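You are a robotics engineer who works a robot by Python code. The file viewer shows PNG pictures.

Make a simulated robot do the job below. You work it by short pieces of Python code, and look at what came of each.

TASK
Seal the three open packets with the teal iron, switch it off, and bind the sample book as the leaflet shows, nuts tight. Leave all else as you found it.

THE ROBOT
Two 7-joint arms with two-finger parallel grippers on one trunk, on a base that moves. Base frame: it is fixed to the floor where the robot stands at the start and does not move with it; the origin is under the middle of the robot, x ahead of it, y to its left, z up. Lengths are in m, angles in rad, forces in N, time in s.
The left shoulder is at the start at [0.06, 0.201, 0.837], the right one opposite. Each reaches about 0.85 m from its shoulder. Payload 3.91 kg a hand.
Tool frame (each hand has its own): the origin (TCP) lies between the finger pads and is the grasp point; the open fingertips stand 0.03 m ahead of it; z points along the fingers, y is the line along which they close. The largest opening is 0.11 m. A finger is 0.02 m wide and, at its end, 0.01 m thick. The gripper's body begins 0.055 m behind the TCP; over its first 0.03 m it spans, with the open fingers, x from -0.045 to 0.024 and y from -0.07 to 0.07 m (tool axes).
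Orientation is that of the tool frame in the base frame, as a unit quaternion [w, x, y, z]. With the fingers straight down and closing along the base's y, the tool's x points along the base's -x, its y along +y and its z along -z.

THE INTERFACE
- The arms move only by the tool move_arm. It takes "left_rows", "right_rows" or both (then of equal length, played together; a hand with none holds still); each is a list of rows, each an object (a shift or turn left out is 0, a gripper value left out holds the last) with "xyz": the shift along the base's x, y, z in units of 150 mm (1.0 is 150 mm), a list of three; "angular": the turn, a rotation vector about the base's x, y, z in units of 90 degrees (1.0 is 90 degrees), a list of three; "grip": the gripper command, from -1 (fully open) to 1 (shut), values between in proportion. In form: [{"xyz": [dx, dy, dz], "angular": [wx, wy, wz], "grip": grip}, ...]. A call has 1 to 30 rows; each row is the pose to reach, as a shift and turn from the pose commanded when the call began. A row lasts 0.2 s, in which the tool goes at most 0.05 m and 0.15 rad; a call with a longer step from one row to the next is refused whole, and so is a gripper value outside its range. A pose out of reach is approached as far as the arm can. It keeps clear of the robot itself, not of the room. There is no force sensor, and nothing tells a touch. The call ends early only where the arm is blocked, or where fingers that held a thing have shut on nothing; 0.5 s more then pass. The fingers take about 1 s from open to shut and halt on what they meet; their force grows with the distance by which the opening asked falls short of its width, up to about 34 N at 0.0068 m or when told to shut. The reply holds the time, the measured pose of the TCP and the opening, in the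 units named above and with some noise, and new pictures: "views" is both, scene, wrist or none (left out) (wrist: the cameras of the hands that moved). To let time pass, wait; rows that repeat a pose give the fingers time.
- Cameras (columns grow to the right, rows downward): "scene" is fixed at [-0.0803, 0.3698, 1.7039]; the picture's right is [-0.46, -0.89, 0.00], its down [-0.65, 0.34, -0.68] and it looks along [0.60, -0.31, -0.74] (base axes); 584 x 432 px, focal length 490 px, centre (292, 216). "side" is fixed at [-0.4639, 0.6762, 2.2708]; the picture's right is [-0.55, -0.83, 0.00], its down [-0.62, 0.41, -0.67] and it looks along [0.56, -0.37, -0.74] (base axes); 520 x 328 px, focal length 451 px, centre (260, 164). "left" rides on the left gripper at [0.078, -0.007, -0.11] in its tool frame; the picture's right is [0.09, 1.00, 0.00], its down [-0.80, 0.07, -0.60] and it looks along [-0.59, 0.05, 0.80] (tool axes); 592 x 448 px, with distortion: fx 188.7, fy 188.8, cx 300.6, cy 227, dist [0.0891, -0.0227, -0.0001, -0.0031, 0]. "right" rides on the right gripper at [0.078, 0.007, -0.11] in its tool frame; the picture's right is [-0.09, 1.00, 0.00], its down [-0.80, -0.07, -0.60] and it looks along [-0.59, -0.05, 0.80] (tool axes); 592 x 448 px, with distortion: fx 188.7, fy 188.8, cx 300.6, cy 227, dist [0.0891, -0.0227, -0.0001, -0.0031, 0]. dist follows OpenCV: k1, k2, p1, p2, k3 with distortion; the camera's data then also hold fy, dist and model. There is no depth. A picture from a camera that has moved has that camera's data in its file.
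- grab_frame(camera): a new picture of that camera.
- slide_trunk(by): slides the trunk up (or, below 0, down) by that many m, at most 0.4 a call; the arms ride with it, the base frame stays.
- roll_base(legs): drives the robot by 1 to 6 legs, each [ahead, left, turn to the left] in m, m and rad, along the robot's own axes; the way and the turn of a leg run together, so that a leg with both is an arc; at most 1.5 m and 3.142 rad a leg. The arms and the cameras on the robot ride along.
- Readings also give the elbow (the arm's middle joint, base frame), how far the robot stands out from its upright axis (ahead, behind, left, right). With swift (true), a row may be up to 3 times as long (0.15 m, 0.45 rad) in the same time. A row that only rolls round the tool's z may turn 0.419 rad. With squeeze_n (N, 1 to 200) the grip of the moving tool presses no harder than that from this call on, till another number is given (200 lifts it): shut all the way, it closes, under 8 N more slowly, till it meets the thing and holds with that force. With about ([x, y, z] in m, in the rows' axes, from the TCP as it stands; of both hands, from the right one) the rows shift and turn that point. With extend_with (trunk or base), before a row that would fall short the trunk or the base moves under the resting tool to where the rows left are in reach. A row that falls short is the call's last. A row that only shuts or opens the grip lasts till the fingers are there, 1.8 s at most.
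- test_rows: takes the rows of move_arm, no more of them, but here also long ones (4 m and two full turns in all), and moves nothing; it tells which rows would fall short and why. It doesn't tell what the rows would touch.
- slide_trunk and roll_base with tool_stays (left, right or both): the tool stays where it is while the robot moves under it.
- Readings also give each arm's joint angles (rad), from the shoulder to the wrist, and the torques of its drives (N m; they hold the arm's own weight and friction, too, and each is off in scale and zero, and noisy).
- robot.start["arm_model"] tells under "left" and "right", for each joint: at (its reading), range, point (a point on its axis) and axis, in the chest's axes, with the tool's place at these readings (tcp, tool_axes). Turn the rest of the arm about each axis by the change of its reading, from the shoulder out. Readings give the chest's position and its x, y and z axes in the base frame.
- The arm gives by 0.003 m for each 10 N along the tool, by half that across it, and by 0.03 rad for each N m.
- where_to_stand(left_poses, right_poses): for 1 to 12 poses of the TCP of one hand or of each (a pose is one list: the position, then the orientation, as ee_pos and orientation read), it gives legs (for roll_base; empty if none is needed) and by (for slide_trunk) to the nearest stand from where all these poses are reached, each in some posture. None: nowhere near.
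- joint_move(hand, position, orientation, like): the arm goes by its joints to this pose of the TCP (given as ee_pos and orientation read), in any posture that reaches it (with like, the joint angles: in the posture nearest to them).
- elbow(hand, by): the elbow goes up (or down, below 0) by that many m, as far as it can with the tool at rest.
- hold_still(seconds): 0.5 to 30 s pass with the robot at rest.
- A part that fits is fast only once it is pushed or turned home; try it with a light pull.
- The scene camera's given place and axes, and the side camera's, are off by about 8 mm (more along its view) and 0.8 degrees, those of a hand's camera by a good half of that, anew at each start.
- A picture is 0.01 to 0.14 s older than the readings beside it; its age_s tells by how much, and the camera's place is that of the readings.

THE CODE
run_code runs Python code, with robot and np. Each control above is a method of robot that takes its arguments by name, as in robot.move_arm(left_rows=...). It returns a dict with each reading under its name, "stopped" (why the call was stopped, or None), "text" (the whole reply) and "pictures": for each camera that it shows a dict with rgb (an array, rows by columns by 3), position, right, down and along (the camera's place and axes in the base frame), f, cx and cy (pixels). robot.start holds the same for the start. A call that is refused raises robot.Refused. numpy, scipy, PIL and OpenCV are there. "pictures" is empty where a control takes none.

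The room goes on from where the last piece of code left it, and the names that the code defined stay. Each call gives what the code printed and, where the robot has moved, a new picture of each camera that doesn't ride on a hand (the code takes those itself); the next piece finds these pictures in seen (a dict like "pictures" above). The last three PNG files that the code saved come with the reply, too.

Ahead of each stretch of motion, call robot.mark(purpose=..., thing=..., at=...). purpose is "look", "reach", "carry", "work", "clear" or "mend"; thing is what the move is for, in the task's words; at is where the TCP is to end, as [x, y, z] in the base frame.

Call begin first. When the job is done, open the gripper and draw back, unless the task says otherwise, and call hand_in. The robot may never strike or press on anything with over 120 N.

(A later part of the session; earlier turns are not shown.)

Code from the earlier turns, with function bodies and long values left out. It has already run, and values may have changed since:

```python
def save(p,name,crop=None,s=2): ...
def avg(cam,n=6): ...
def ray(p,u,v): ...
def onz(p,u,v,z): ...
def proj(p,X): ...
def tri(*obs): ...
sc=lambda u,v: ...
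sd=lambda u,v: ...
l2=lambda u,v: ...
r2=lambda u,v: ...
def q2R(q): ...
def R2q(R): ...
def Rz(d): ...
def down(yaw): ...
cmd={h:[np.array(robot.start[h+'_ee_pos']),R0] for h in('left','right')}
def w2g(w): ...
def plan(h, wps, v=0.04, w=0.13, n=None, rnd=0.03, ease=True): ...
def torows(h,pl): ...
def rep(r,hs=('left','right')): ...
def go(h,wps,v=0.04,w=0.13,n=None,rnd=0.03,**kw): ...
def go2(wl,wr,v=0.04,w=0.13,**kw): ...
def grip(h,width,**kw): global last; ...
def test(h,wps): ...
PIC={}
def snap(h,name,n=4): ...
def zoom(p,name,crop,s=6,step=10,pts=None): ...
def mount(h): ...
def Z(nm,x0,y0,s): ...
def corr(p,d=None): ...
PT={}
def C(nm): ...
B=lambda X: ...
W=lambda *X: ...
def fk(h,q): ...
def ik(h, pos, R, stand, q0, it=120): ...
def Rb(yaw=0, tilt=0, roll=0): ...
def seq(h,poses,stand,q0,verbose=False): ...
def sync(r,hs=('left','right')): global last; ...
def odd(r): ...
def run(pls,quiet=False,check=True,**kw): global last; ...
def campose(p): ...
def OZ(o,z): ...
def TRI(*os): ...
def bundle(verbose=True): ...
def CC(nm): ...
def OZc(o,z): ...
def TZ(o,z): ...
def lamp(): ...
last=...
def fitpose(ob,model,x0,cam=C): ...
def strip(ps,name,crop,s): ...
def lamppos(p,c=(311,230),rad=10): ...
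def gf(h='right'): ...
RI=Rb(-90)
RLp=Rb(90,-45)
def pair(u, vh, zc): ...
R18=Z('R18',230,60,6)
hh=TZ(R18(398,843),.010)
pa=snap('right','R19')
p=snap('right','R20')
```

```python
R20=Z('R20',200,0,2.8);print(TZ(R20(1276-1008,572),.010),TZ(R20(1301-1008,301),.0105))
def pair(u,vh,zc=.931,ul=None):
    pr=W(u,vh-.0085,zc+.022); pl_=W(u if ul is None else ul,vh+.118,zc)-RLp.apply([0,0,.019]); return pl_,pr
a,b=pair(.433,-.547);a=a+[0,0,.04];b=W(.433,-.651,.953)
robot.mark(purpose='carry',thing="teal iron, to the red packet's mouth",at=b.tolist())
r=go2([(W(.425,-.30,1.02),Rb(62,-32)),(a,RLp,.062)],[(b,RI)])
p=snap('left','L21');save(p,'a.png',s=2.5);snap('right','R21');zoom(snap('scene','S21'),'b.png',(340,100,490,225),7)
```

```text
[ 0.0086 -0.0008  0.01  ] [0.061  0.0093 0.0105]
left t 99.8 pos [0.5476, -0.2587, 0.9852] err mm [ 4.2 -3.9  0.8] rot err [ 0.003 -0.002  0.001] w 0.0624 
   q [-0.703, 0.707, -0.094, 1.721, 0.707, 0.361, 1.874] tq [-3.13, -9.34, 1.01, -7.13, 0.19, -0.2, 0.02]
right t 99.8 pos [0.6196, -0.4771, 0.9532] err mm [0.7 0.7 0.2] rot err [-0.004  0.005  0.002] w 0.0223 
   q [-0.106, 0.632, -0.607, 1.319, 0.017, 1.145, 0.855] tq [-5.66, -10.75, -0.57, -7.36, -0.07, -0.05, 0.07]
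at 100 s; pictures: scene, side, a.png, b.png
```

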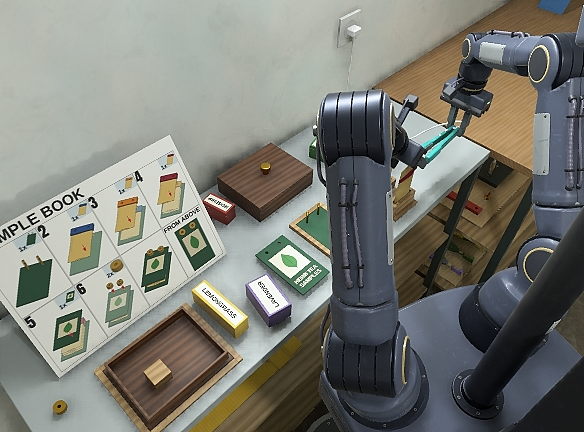

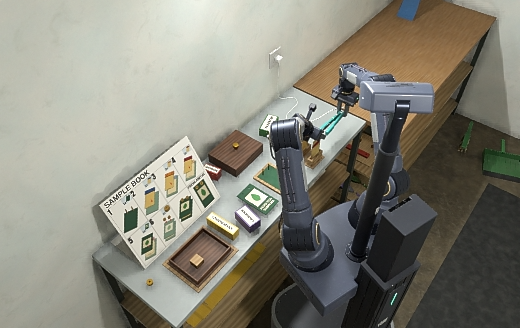

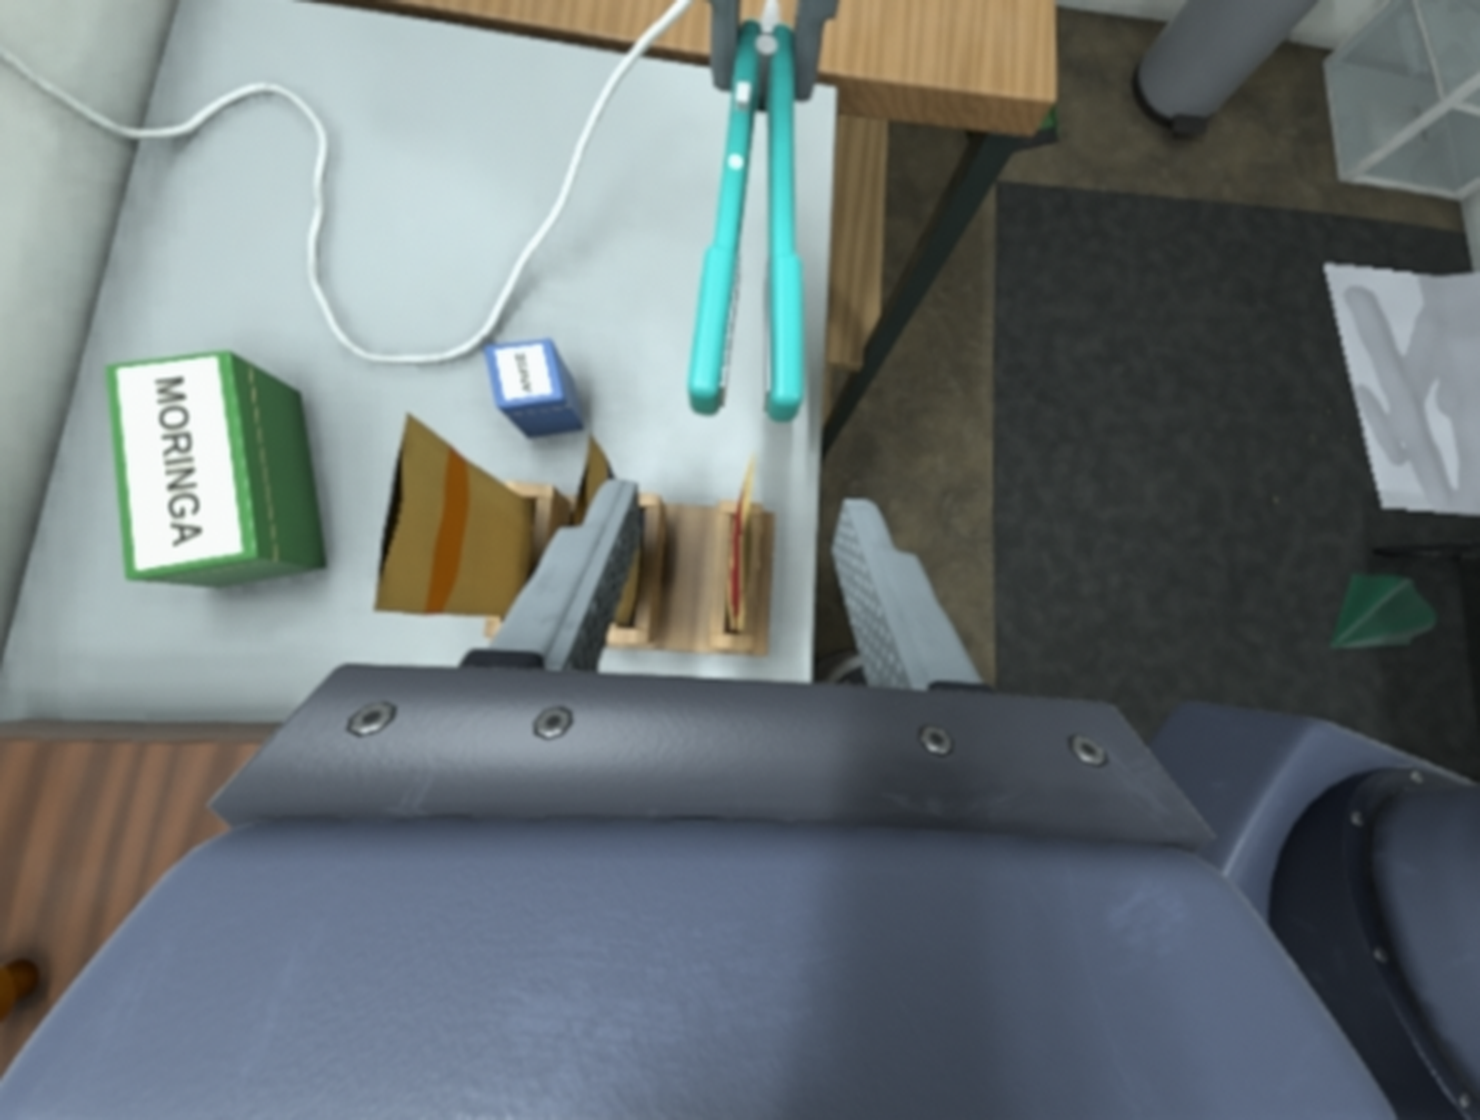

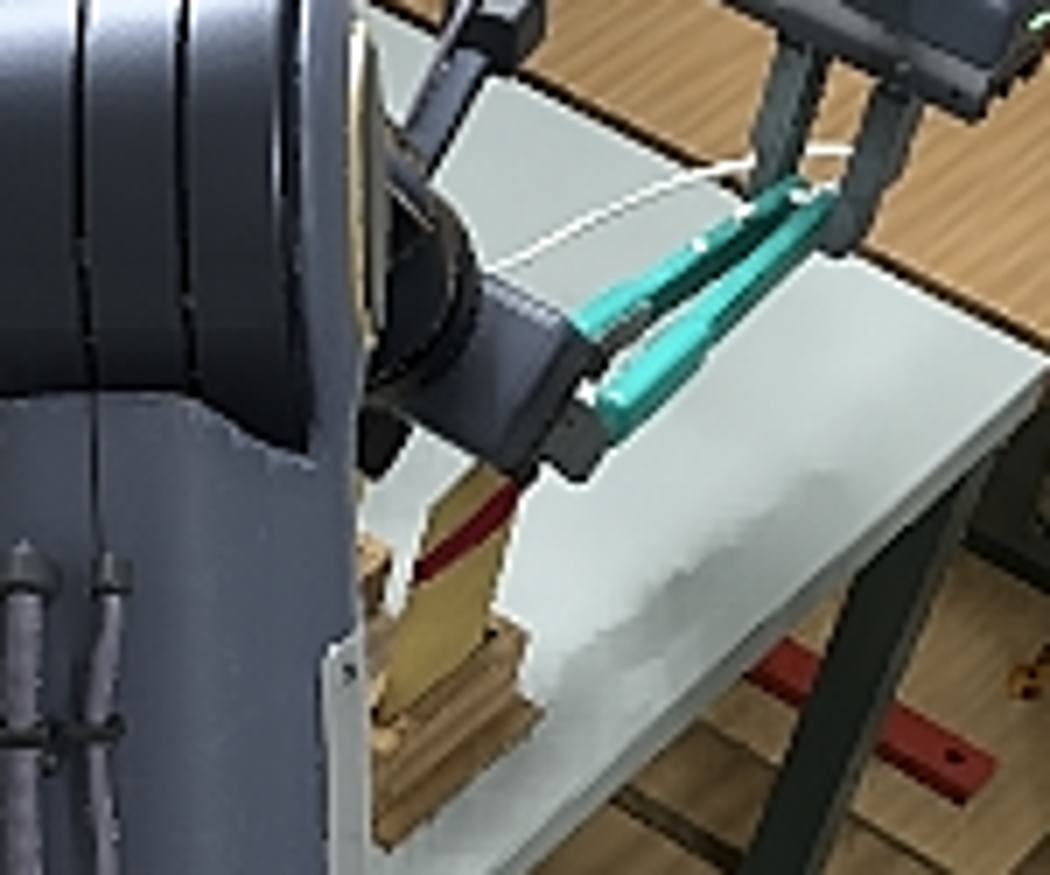

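```python
def offs(h,nm):
    a=B(np.array(last[h+'_ee_pos'])-cmd[h][0]);t,R=campose(PIC[nm]);b=B(t-cmd[h][0]);print(h,'ee-cmd',a*1000,'cam-cmd',b*1000,B((R*cmd[h][1].inv()).as_rotvec()));return W((a+b)/2)
d=offs('left','L21');offs('right','R21')
cmd['left'][0]=cmd['left'][0]+d*.85;PIC['L21']['cmd']=(cmd['left'][0].copy(),cmd['left'][1])
zoom(PIC['L21'],'a.png',(140,140,340,280),7);zoom(PIC['L21'],'b.png',(260,0,340,180),6)
```

```text
left ee-cmd [ 2.7498 -5.046   0.765 ] cam-cmd [ 1.7695 -3.756   1.6545] [ 0.0031 -0.0008 -0.001 ]
right ee-cmd [0.927  0.4342 0.2   ] cam-cmd [ 0.398  -0.1607  0.655 ] [-0.0003  0.0049  0.0017]
at 100 s; pictures: a.png, b.png
```

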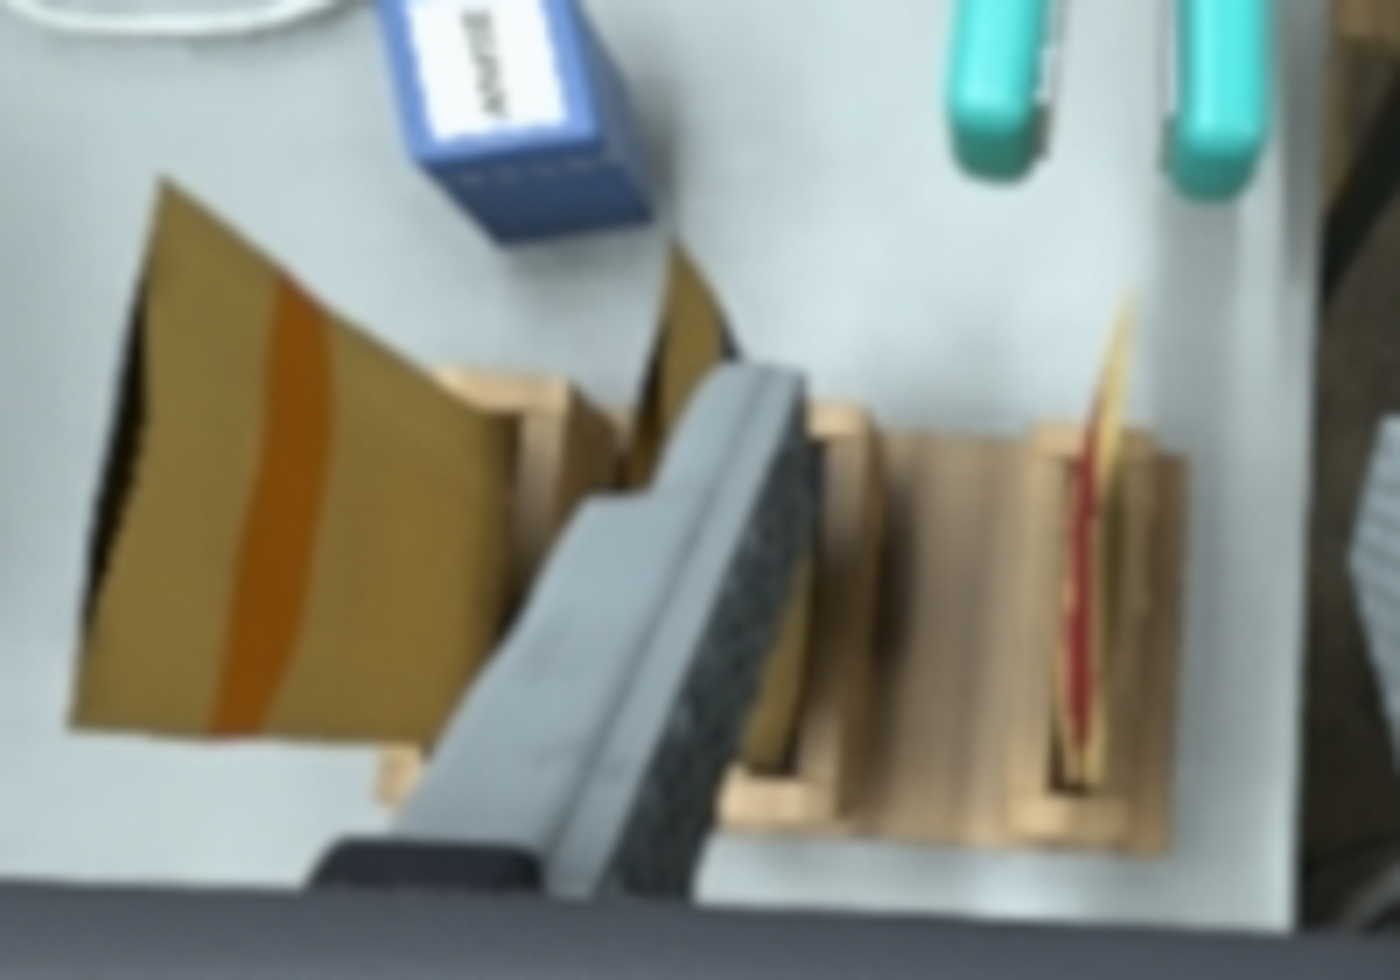

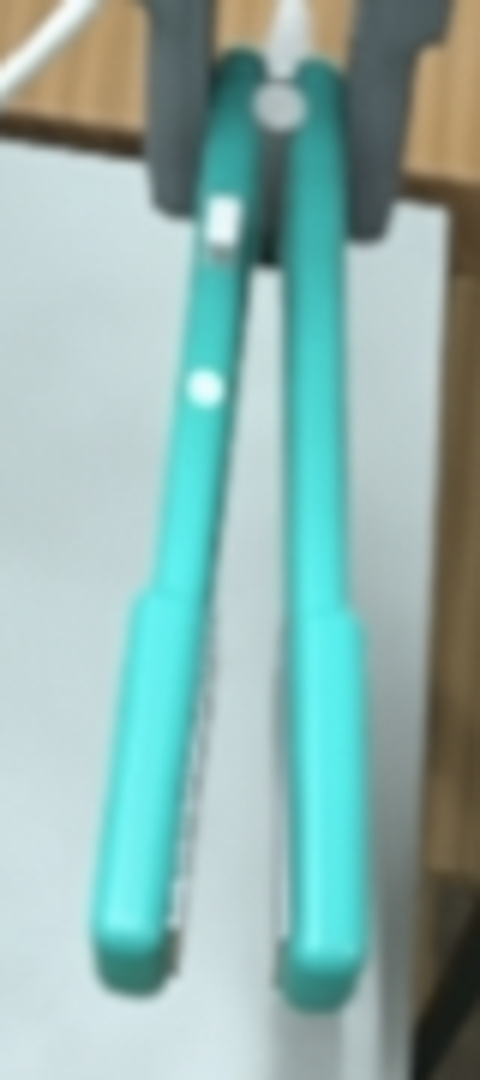

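```python
La=Z('L21',140,140,7);Lb=Z('L21',260,0,6)
for n,o,z in [('red r',La(1130,285),.943),('red l',La(1097,790),.943),('gape from',La(1112,470),.943),('blue r',La(676,230),.943),('or r',La(161,173),.943),('or l',La(68,728),.943),('or gape',La(143,290),.943),('or gape',La(86,630),.943),('ft',La(1047,104),.941),('nt',La(1167,116),.941),('hinge',Lb(280,106),.943),('lamp',Lb(205,388),.9425),('rackNR',La(1192,455),.805),('rackNL',La(1170,858),.805),('slot',La(1070,790),.84)]: print(n,OZc(o,z))
print(B(cmd['left'][0]),B(PT['rackNR']),B(PT['rackNL']))
```

```text
red r [ 0.4309 -0.4699  0.943 ]
red l [ 0.431  -0.4024  0.943 ]
gape from [ 0.4318 -0.4443  0.943 ]
blue r [ 0.4902 -0.4713  0.943 ]
or r [ 0.5507 -0.4714  0.943 ]
or l [ 0.5502 -0.4031  0.943 ]
or gape [ 0.5506 -0.4563  0.943 ]
or gape [ 0.5503 -0.4145  0.943 ]
ft [ 0.4437 -0.4952  0.941 ]
nt [ 0.4271 -0.4952  0.941 ]
hinge [ 0.4354 -0.6386  0.943 ]
lamp [ 0.4449 -0.5868  0.9425]
rackNR [ 0.4059 -0.4854  0.805 ]
rackNL [ 0.4058 -0.3899  0.805 ]
slot [ 0.431  -0.4034  0.84  ]
[ 0.4349 -0.4193  0.9855] [ 0.4062 -0.4883  0.805 ] [ 0.4069 -0.3938  0.8042]
at 100 s; pictures: none, as the robot has not moved
```

```python
def pair(u,vt,vp=None):
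    # u, vt: mouth line and plate tips as the left camera measures them
    vp=vt-.030 if vp is None else vp
    return W(u,vp,.931)-RLp.apply([0,0,.019]),W(u-.0024,vt-.1558,.953)
a,b=pair(.431,-.3975)
robot.mark(purpose='carry',thing="teal iron, onto the red packet's mouth",at=b.tolist())
r=go2([(a,RLp)],[(W(.4286,-.63,.953),RI),(b,RI)],v=.02)
p=snap('left','L22');offs('left','L22');zoom(p,'a.png',(200,0,400,290),4);zoom(snap('scene','S22'),'b.png',(340,80,490,225),6);zoom(snap('right','R22'),'c.png',(200,0,380,260),3)
```

```text
left t 101.5 pos [0.5391, -0.2531, 0.9437] err mm [-1.9  0.9 -0.7] rot err [ 0.003 -0.002  0.001] w 0.0624 
   q [-0.576, 0.764, 0.044, 1.787, 0.766, 0.23, 1.733] tq [-3.41, -9.8, 1.39, -6.52, -0.04, -0.02, 0.04]
right t 101.5 pos [0.5848, -0.3881, 0.9534] err mm [ 1.4 -1.4  0.4] rot err [-0.004  0.005  0.002] w 0.0223 
   q [-0.372, 0.545, -0.66, 1.585, -0.028, 1.038, 1.052] tq [-4.3, -7.84, 0.23, -7.63, 0.16, 0.14, -0.03]
left ee-cmd [-1.5061  1.4836 -0.735 ] cam-cmd [-0.9566  0.4722  0.1532] [ 0.003  -0.0013 -0.0004]
at 101 s; pictures: scene, side, a.png, b.png, c.png
```

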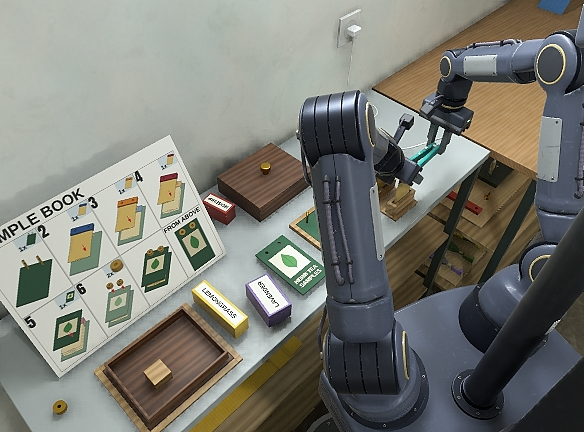

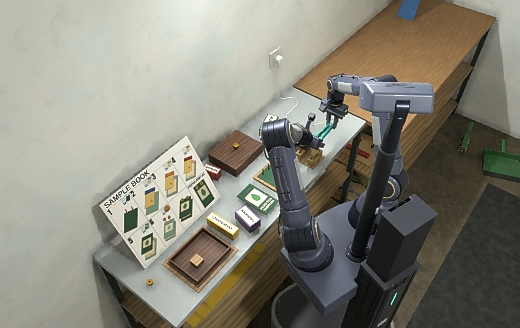

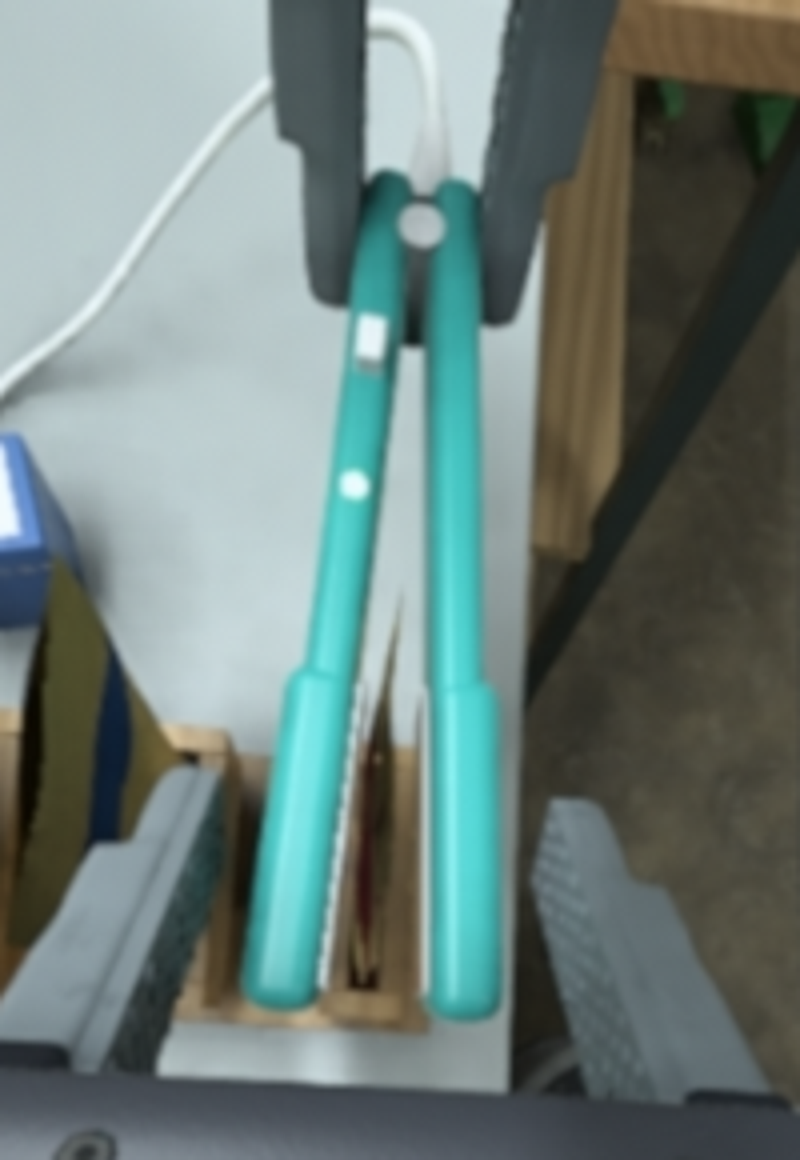

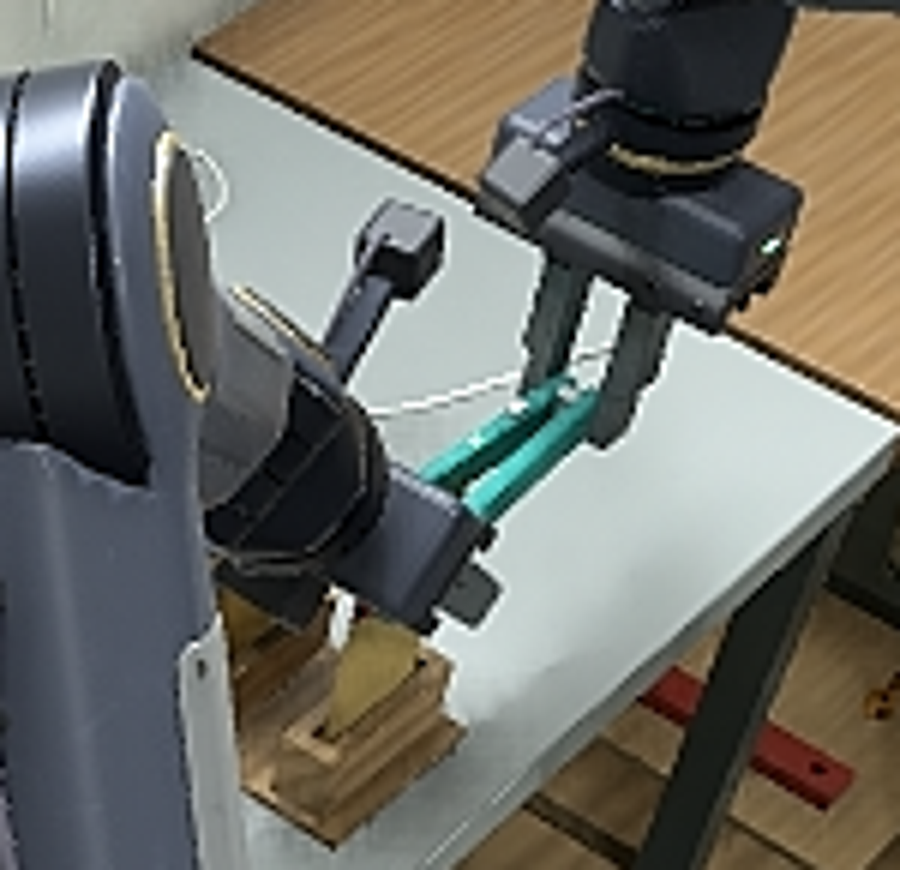

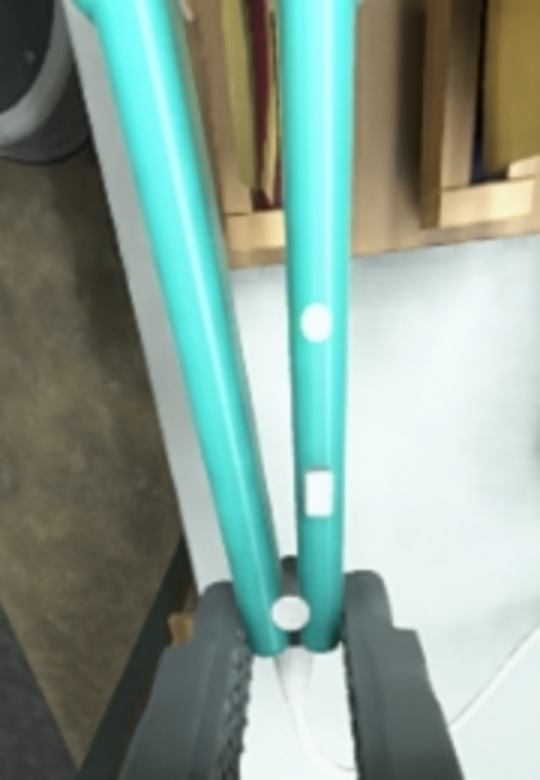

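```python
L22=Z('L22',200,0,4)
for n,o,z in [('red r',L22(402,590),.943),('red l',L22(368,978),.943),('ft',L22(328,985),.941),('nt',L22(420,993),.941),('fe',L22(366,683),.941),('ne',L22(420,688),.941),('blue r',L22(57,548),.943)]: print(n,OZc(o,z))
zoom(PIC['L22'],'a.png',(265,215,325,265),16)
```

```text
red r [ 0.4314 -0.4726  0.943 ]
red l [ 0.4329 -0.402   0.943 ]
ft [ 0.4396 -0.4005  0.941 ]
nt [ 0.4237 -0.4002  0.941 ]
fe [ 0.4367 -0.4554  0.941 ]
ne [ 0.4269 -0.4554  0.941 ]
blue r [ 0.4911 -0.4727  0.943 ]
at 101 s; pictures: a.png
```

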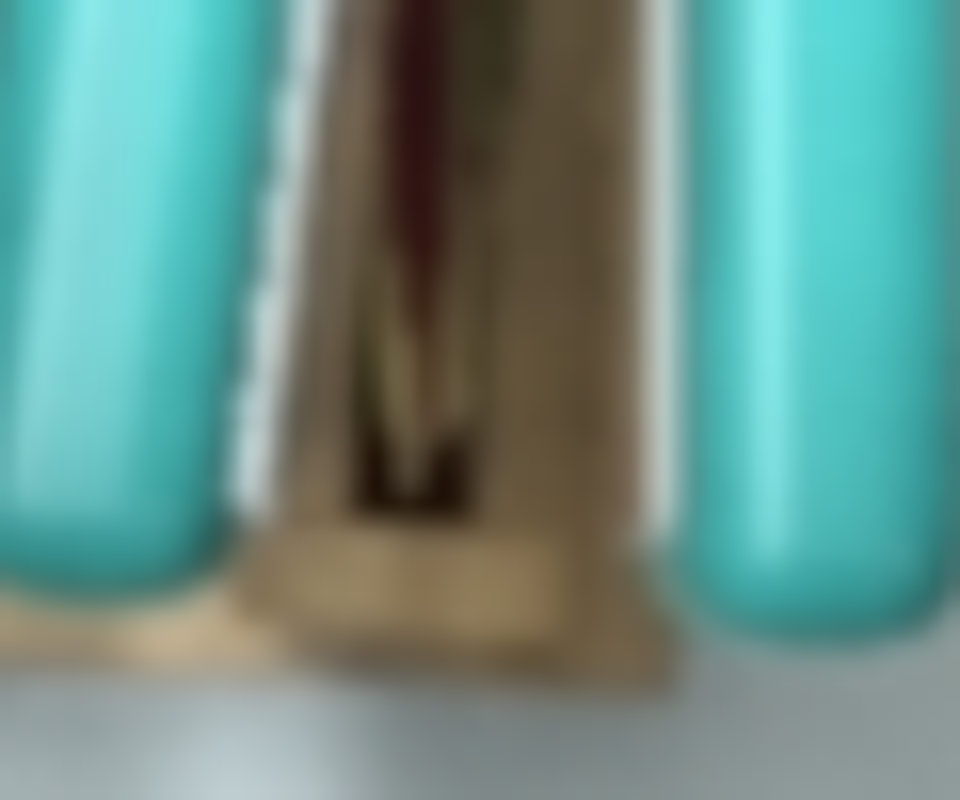

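```python
def press(name,tag,T=2.4):
    global last
    robot.mark(purpose='work',thing=name,at=cmd['left'][0].tolist())
    t0=last['time'];grip('left',.023);pc=gf('left')
    last=robot.hold_still(seconds=max(.9,T-(last['time']-t0)));print(last['time'],last['left_gripper_width'],last['right_gripper_width'])
    grip('left',.060);print('right w',last['right_gripper_width'])
    gf('left');return pc,snap('left',tag),snap('right',tag+'r')
pc,pa,pr=press('red packet (seal left half)','L23')
strip([pc,pa],'a.png',(230,30,360,280),4.5);strip([PIC['R22'],pr],'b.png',(200,0,380,260),3)
```

```text
left t 102.2 width 0.0295 None
103.9 0.0294 0.0226
left t 104.9 width 0.0595 None
right w 0.0224
at 105 s; pictures: scene, side, a.png, b.png
```

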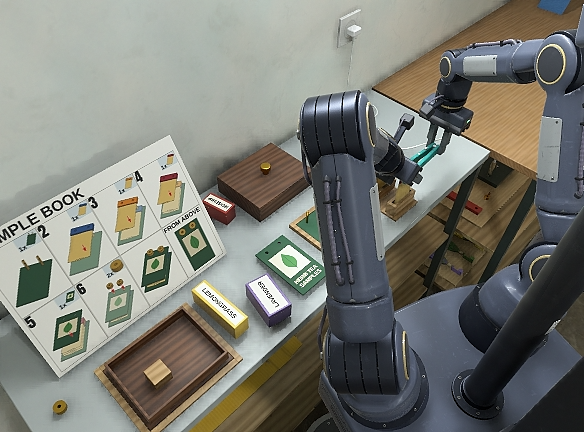

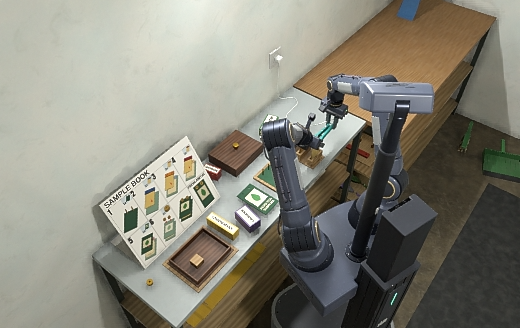

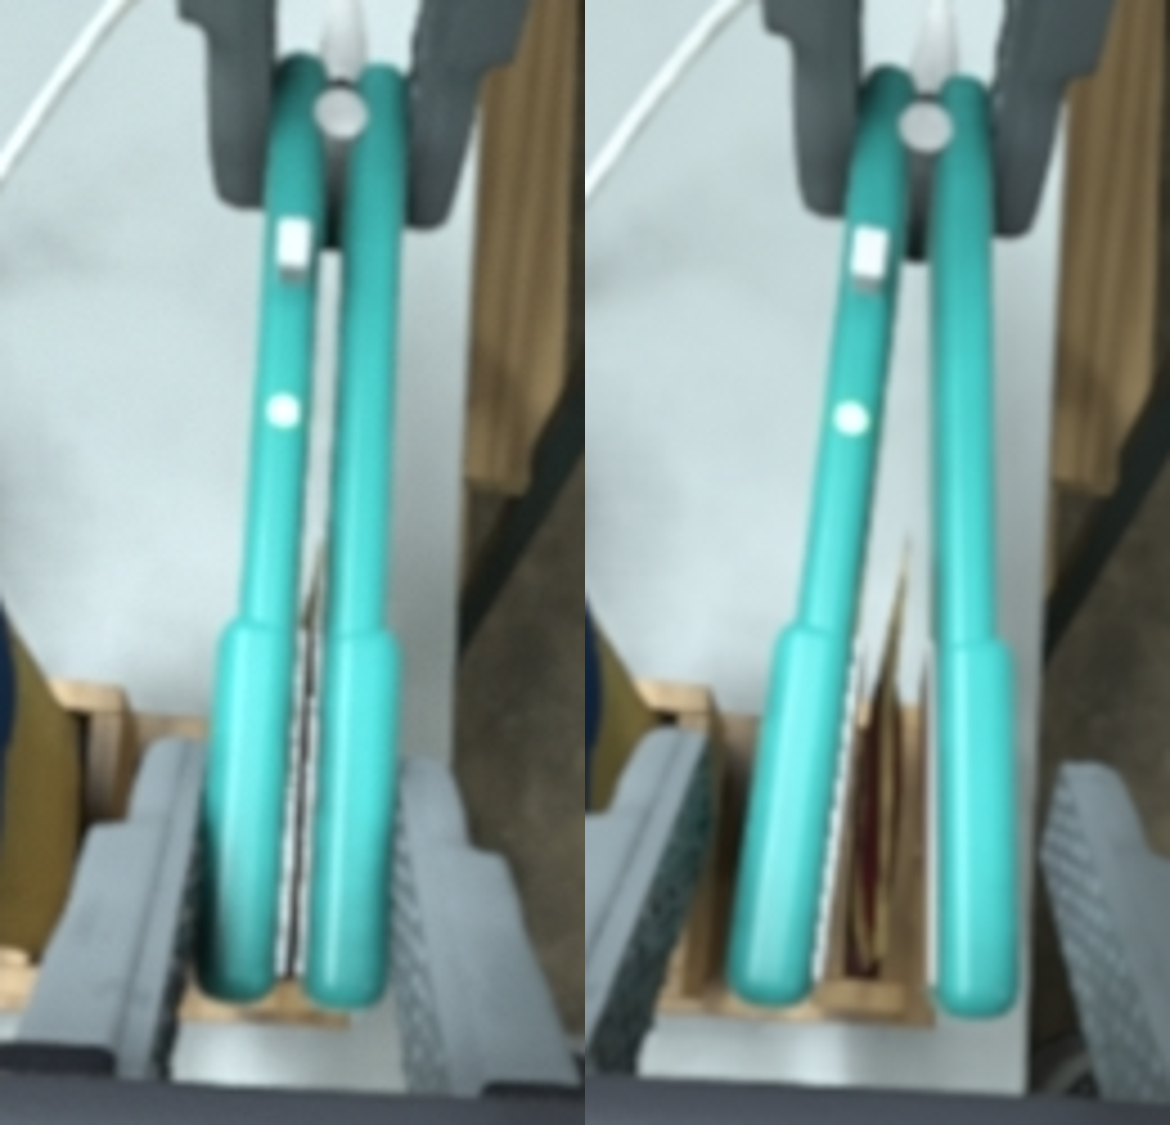

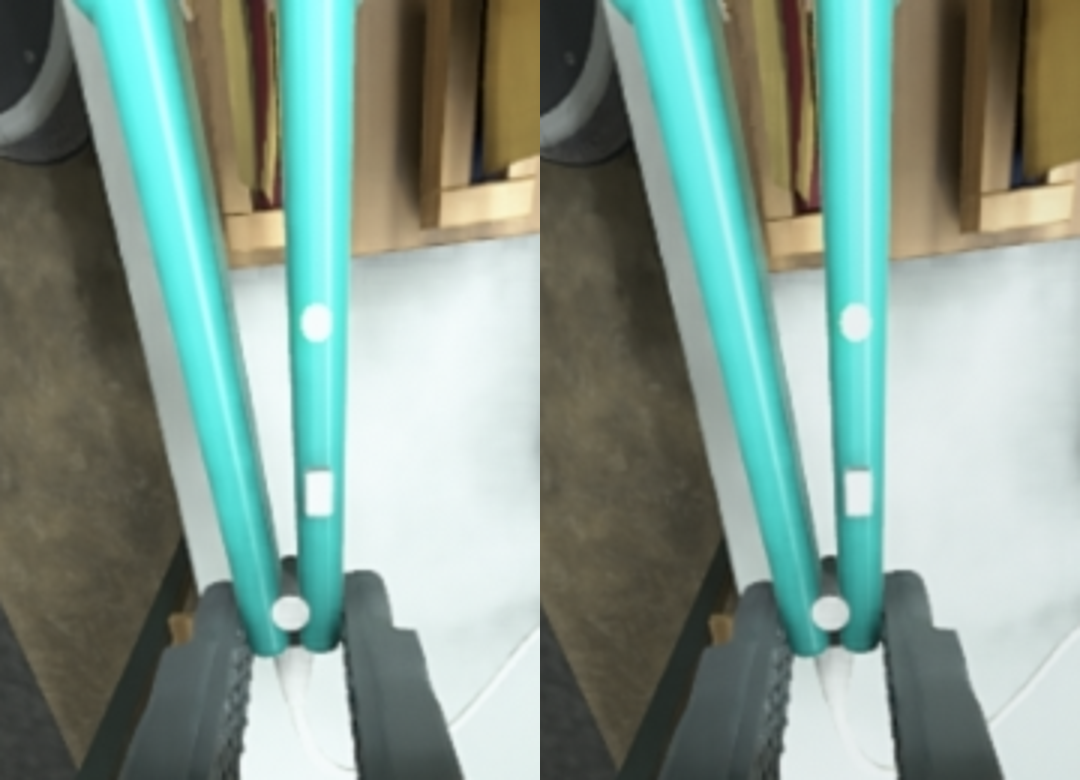

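```python
def hop(u,vt,vp,name):
    a,b=pair(u,vt,vp);up=np.array([0,0,.038])
    robot.mark(purpose='carry',thing=name,at=b.tolist())
    wl=[(cmd['left'][0]+up,RLp),(a+up,RLp),(a,RLp)];wr=[(cmd['right'][0]+up,RI),(b+up,RI),(b,RI)]
    n=len(plan('right',wr,.017));return run({'left':plan('left',wl,.017,n=n,rnd=.010),'right':plan('right',wr,.017,n=n,rnd=.010)})
r=hop(.4905,-.436,-.455,"teal iron, onto the blue packet's mouth")
p=snap('left','L24');offs('left','L24');zoom(p,'a.png',(170,110,430,275),6);zoom(snap('right','R24'),'c.png',(100,0,460,260),3)
```

```text
left t 107.4 pos [0.6035, -0.2603, 0.9429] err mm [-2.7  0.7 -1.5] rot err [ 0.006 -0.005 -0.003] w 0.0595 
   q [-0.583, 0.874, -0.061, 1.552, 0.726, 0.387, 1.766] tq [-3.69, -11.1, 1.18, -6.87, 0.32, -0.21, 0.0]
right t 107.4 pos [0.6522, -0.4048, 0.9537] err mm [ 0.1 -0.7  0.7] rot err [-0.004  0.005  0.005] w 0.0224 
   q [-0.239, 0.716, -0.609, 1.271, 0.044, 1.169, 0.997] tq [-5.97, -11.08, -0.79, -7.67, -0.01, 0.09, 0.02]
left ee-cmd [-2.3142  1.5162 -1.535 ] cam-cmd [-2.7529  3.0684 -1.9442] [ 0.0018 -0.0052 -0.0003]
at 107 s; pictures: scene, side, a.png, c.png
```

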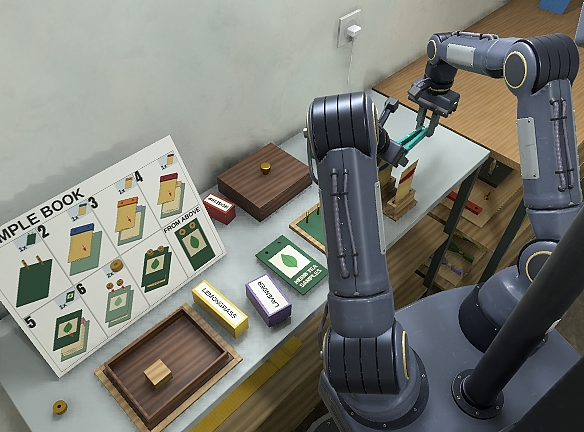

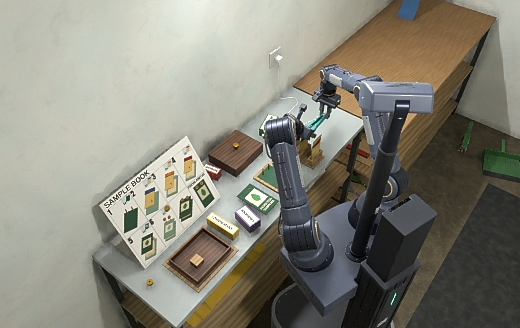

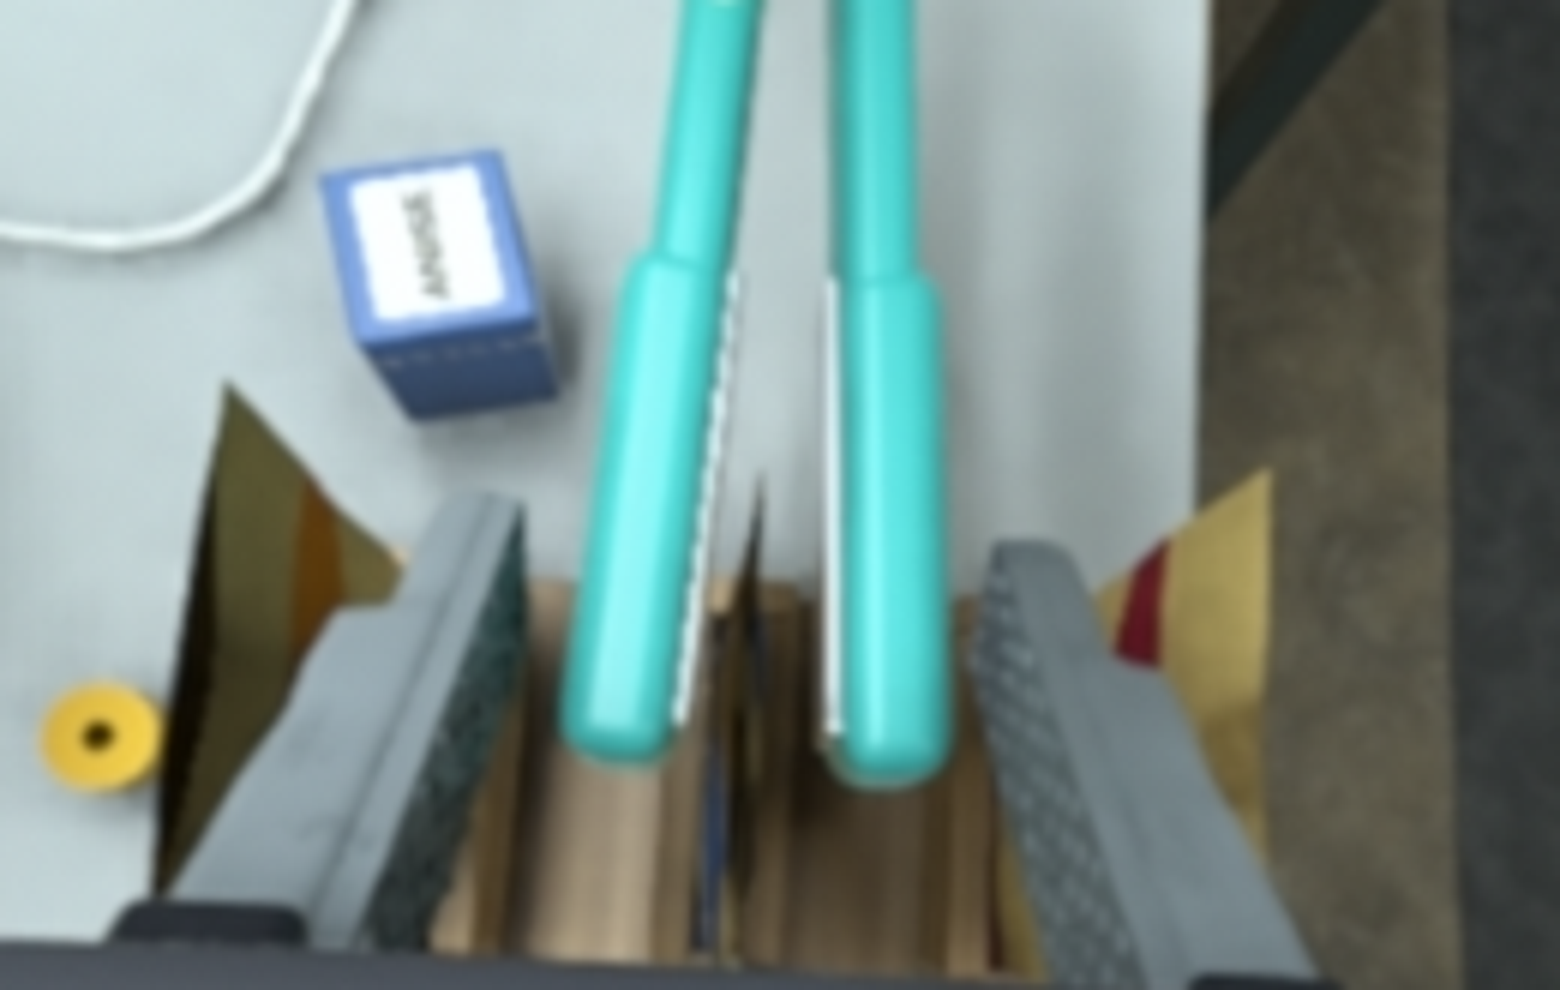

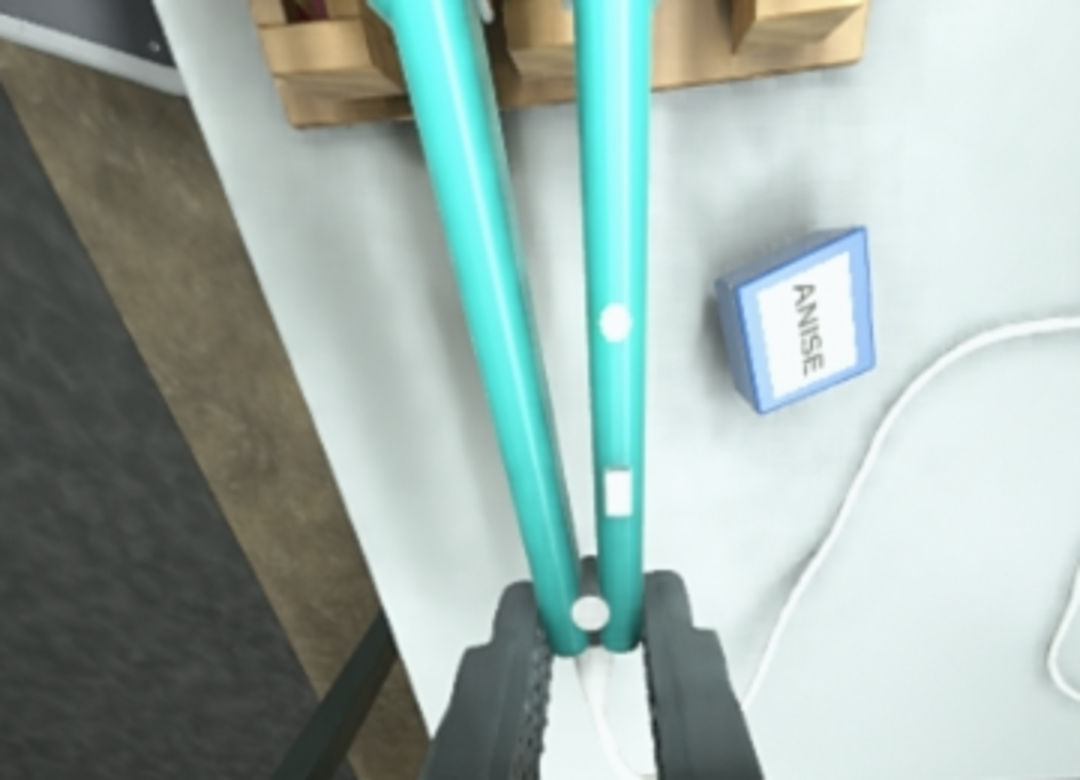

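```python
snap('scene','S24');snap('side','D24')
strip([PIC['S1'],PIC['S20'],PIC['S24']],'a.png',(385,150,430,205),11);zoom(PIC['L24'],'b.png',(340,180,400,275),11)
L24=Z('L24',170,110,6)
print(OZc(L24(1274,465),.943),OZc(L24(1265,690),.943),OZc(L24(1266,870),.943),OZc(L24(762,472),.943),OZc(L24(688,728),.941),OZc(L24(826,735),.941))
```

```text
[ 0.4296 -0.4752  0.943 ] [ 0.4305 -0.4475  0.943 ] [ 0.4304 -0.4265  0.943 ] [ 0.4915 -0.4692  0.943 ] [ 0.498  -0.4384  0.941 ] [ 0.4819 -0.4387  0.941 ]
at 107 s; pictures: a.png, b.png
```

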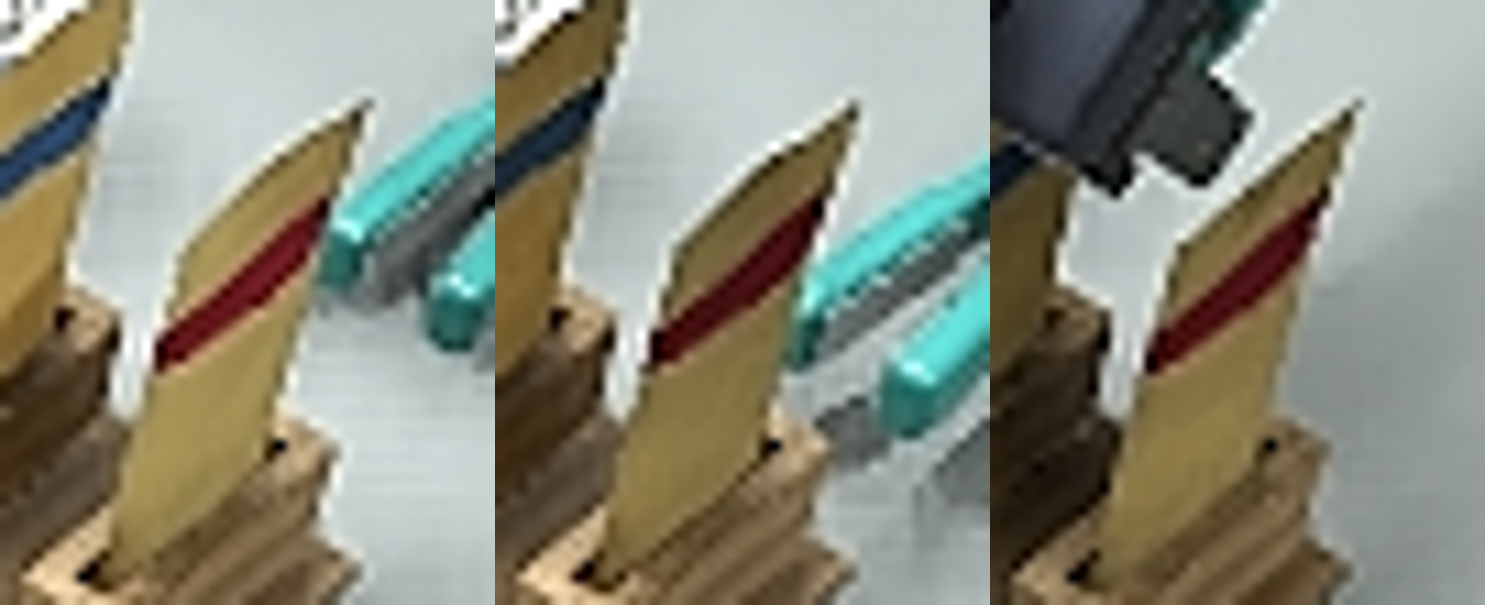

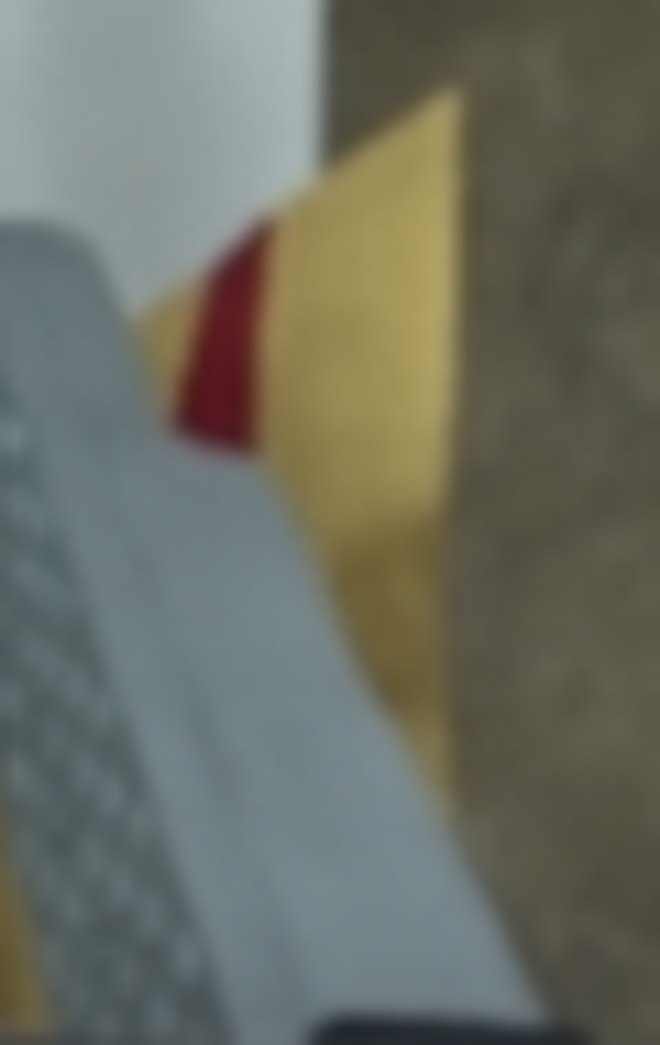

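```python
pc,pa,pr=press('blue packet (seal right half)','L25')
def slide(u,vt,vp,name):
    a,b=pair(u,vt,vp);robot.mark(purpose='carry',thing=name,at=b.tolist());return go2([(a,RLp)],[(b,RI)],v=.016)
r=slide(.491,-.393,-.424,"teal iron, along the blue packet's mouth")
p=snap('left','L26');strip([pc,pa,p],'a.png',(245,120,345,275),5.2)
```

```text
left t 108.1 width 0.0294 None
109.9 0.0296 0.0224
left t 110.9 width 0.0605 None
right w 0.0222
left t 112.2 pos [0.5936, -0.2314, 0.9433] err mm [-3.1  0.1 -1.1] rot err [ 0.    -0.003 -0.   ] w 0.0605 
   q [-0.51, 0.808, -0.016, 1.649, 0.745, 0.365, 1.691] tq [-3.8, -10.57, 1.66, -6.17, 0.27, -0.09, 0.05]
right t 112.2 pos [0.6389, -0.3639, 0.9522] err mm [ 0.1 -0.7 -0.8] rot err [-0.002  0.004  0.002] w 0.0222 
   q [-0.34, 0.689, -0.614, 1.37, 0.028, 1.126, 1.084] tq [-5.22, -9.87, -0.2, -8.0, 0.17, 0.14, -0.01]
at 112 s; pictures: scene, side, a.png
```

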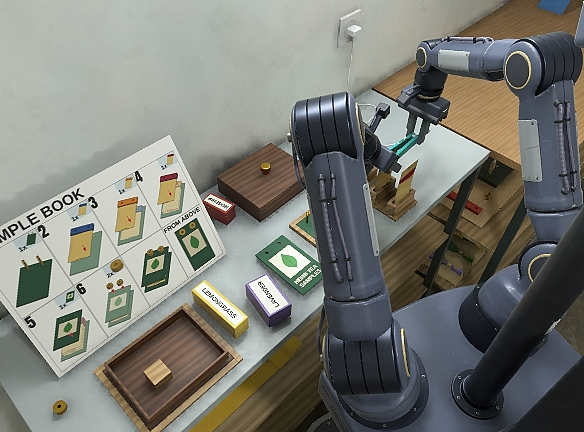

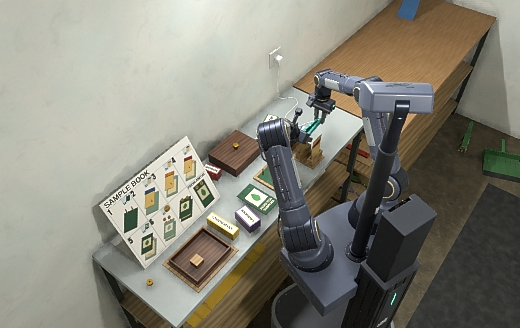

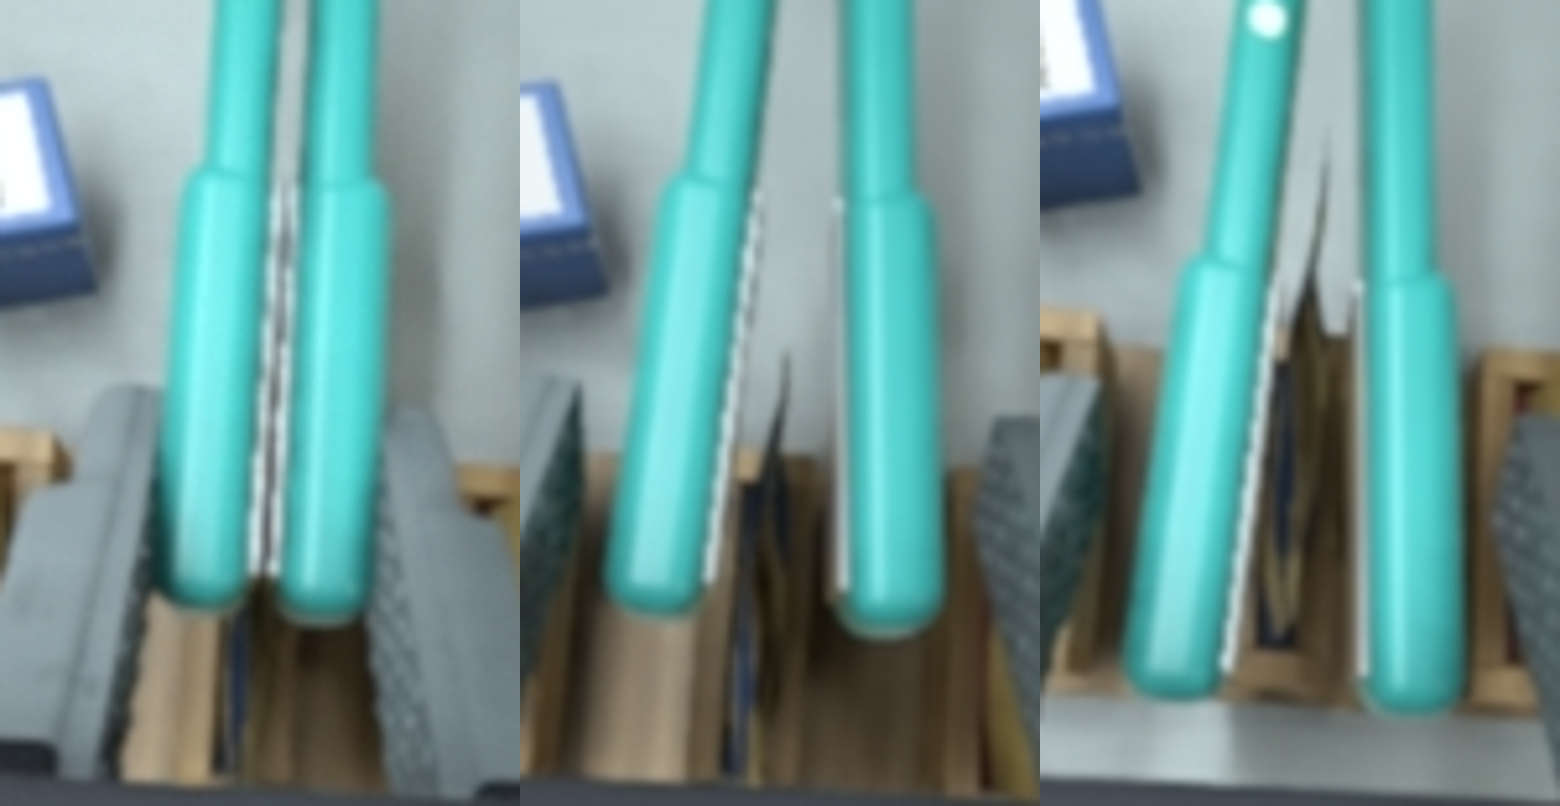

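```python
pc,pa,pr=press('blue packet (seal left half)','L27')
l=lamppos(pr,(305,107));print(l,lamppos(PIC['R22'],(305,107)));assert np.abs(l-lamppos(PIC['R22'],(305,107))).max()<1.5
r=hop(.551,-.394,-.425,"teal iron, onto the orange packet's mouth")
p=snap('left','L28');strip([pc,pa],'b.png',(245,120,345,275),5.2);zoom(p,'a.png',(230,110,490,285),6)
```

```text
left t 113.6 width 0.0295 None
114.6 0.0294 0.0227
left t 115.6 width 0.0593 None
right w 0.0223
[304.85 106.83] [305.26 107.1 ]
left t 118.1 pos [0.6519, -0.2129, 0.9429] err mm [-2.   0.3 -1.5] rot err [0.001 0.003 0.003] w 0.0593 
   q [-0.466, 0.887, -0.089, 1.447, 0.703, 0.525, 1.712] tq [-4.29, -11.19, 1.48, -7.59, 0.34, 0.01, -0.02]
right t 118.1 pos [0.695, -0.3454, 0.9508] err mm [-0.9 -0.5 -2.2] rot err [-0.004  0.005  0.   ] w 0.0223 
   q [-0.284, 0.85, -0.572, 1.096, 0.072, 1.243, 1.11] tq [-6.75, -12.26, -0.93, -7.79, -0.01, 0.04, 0.0]
at 118 s; pictures: scene, side, b.png, a.png
```

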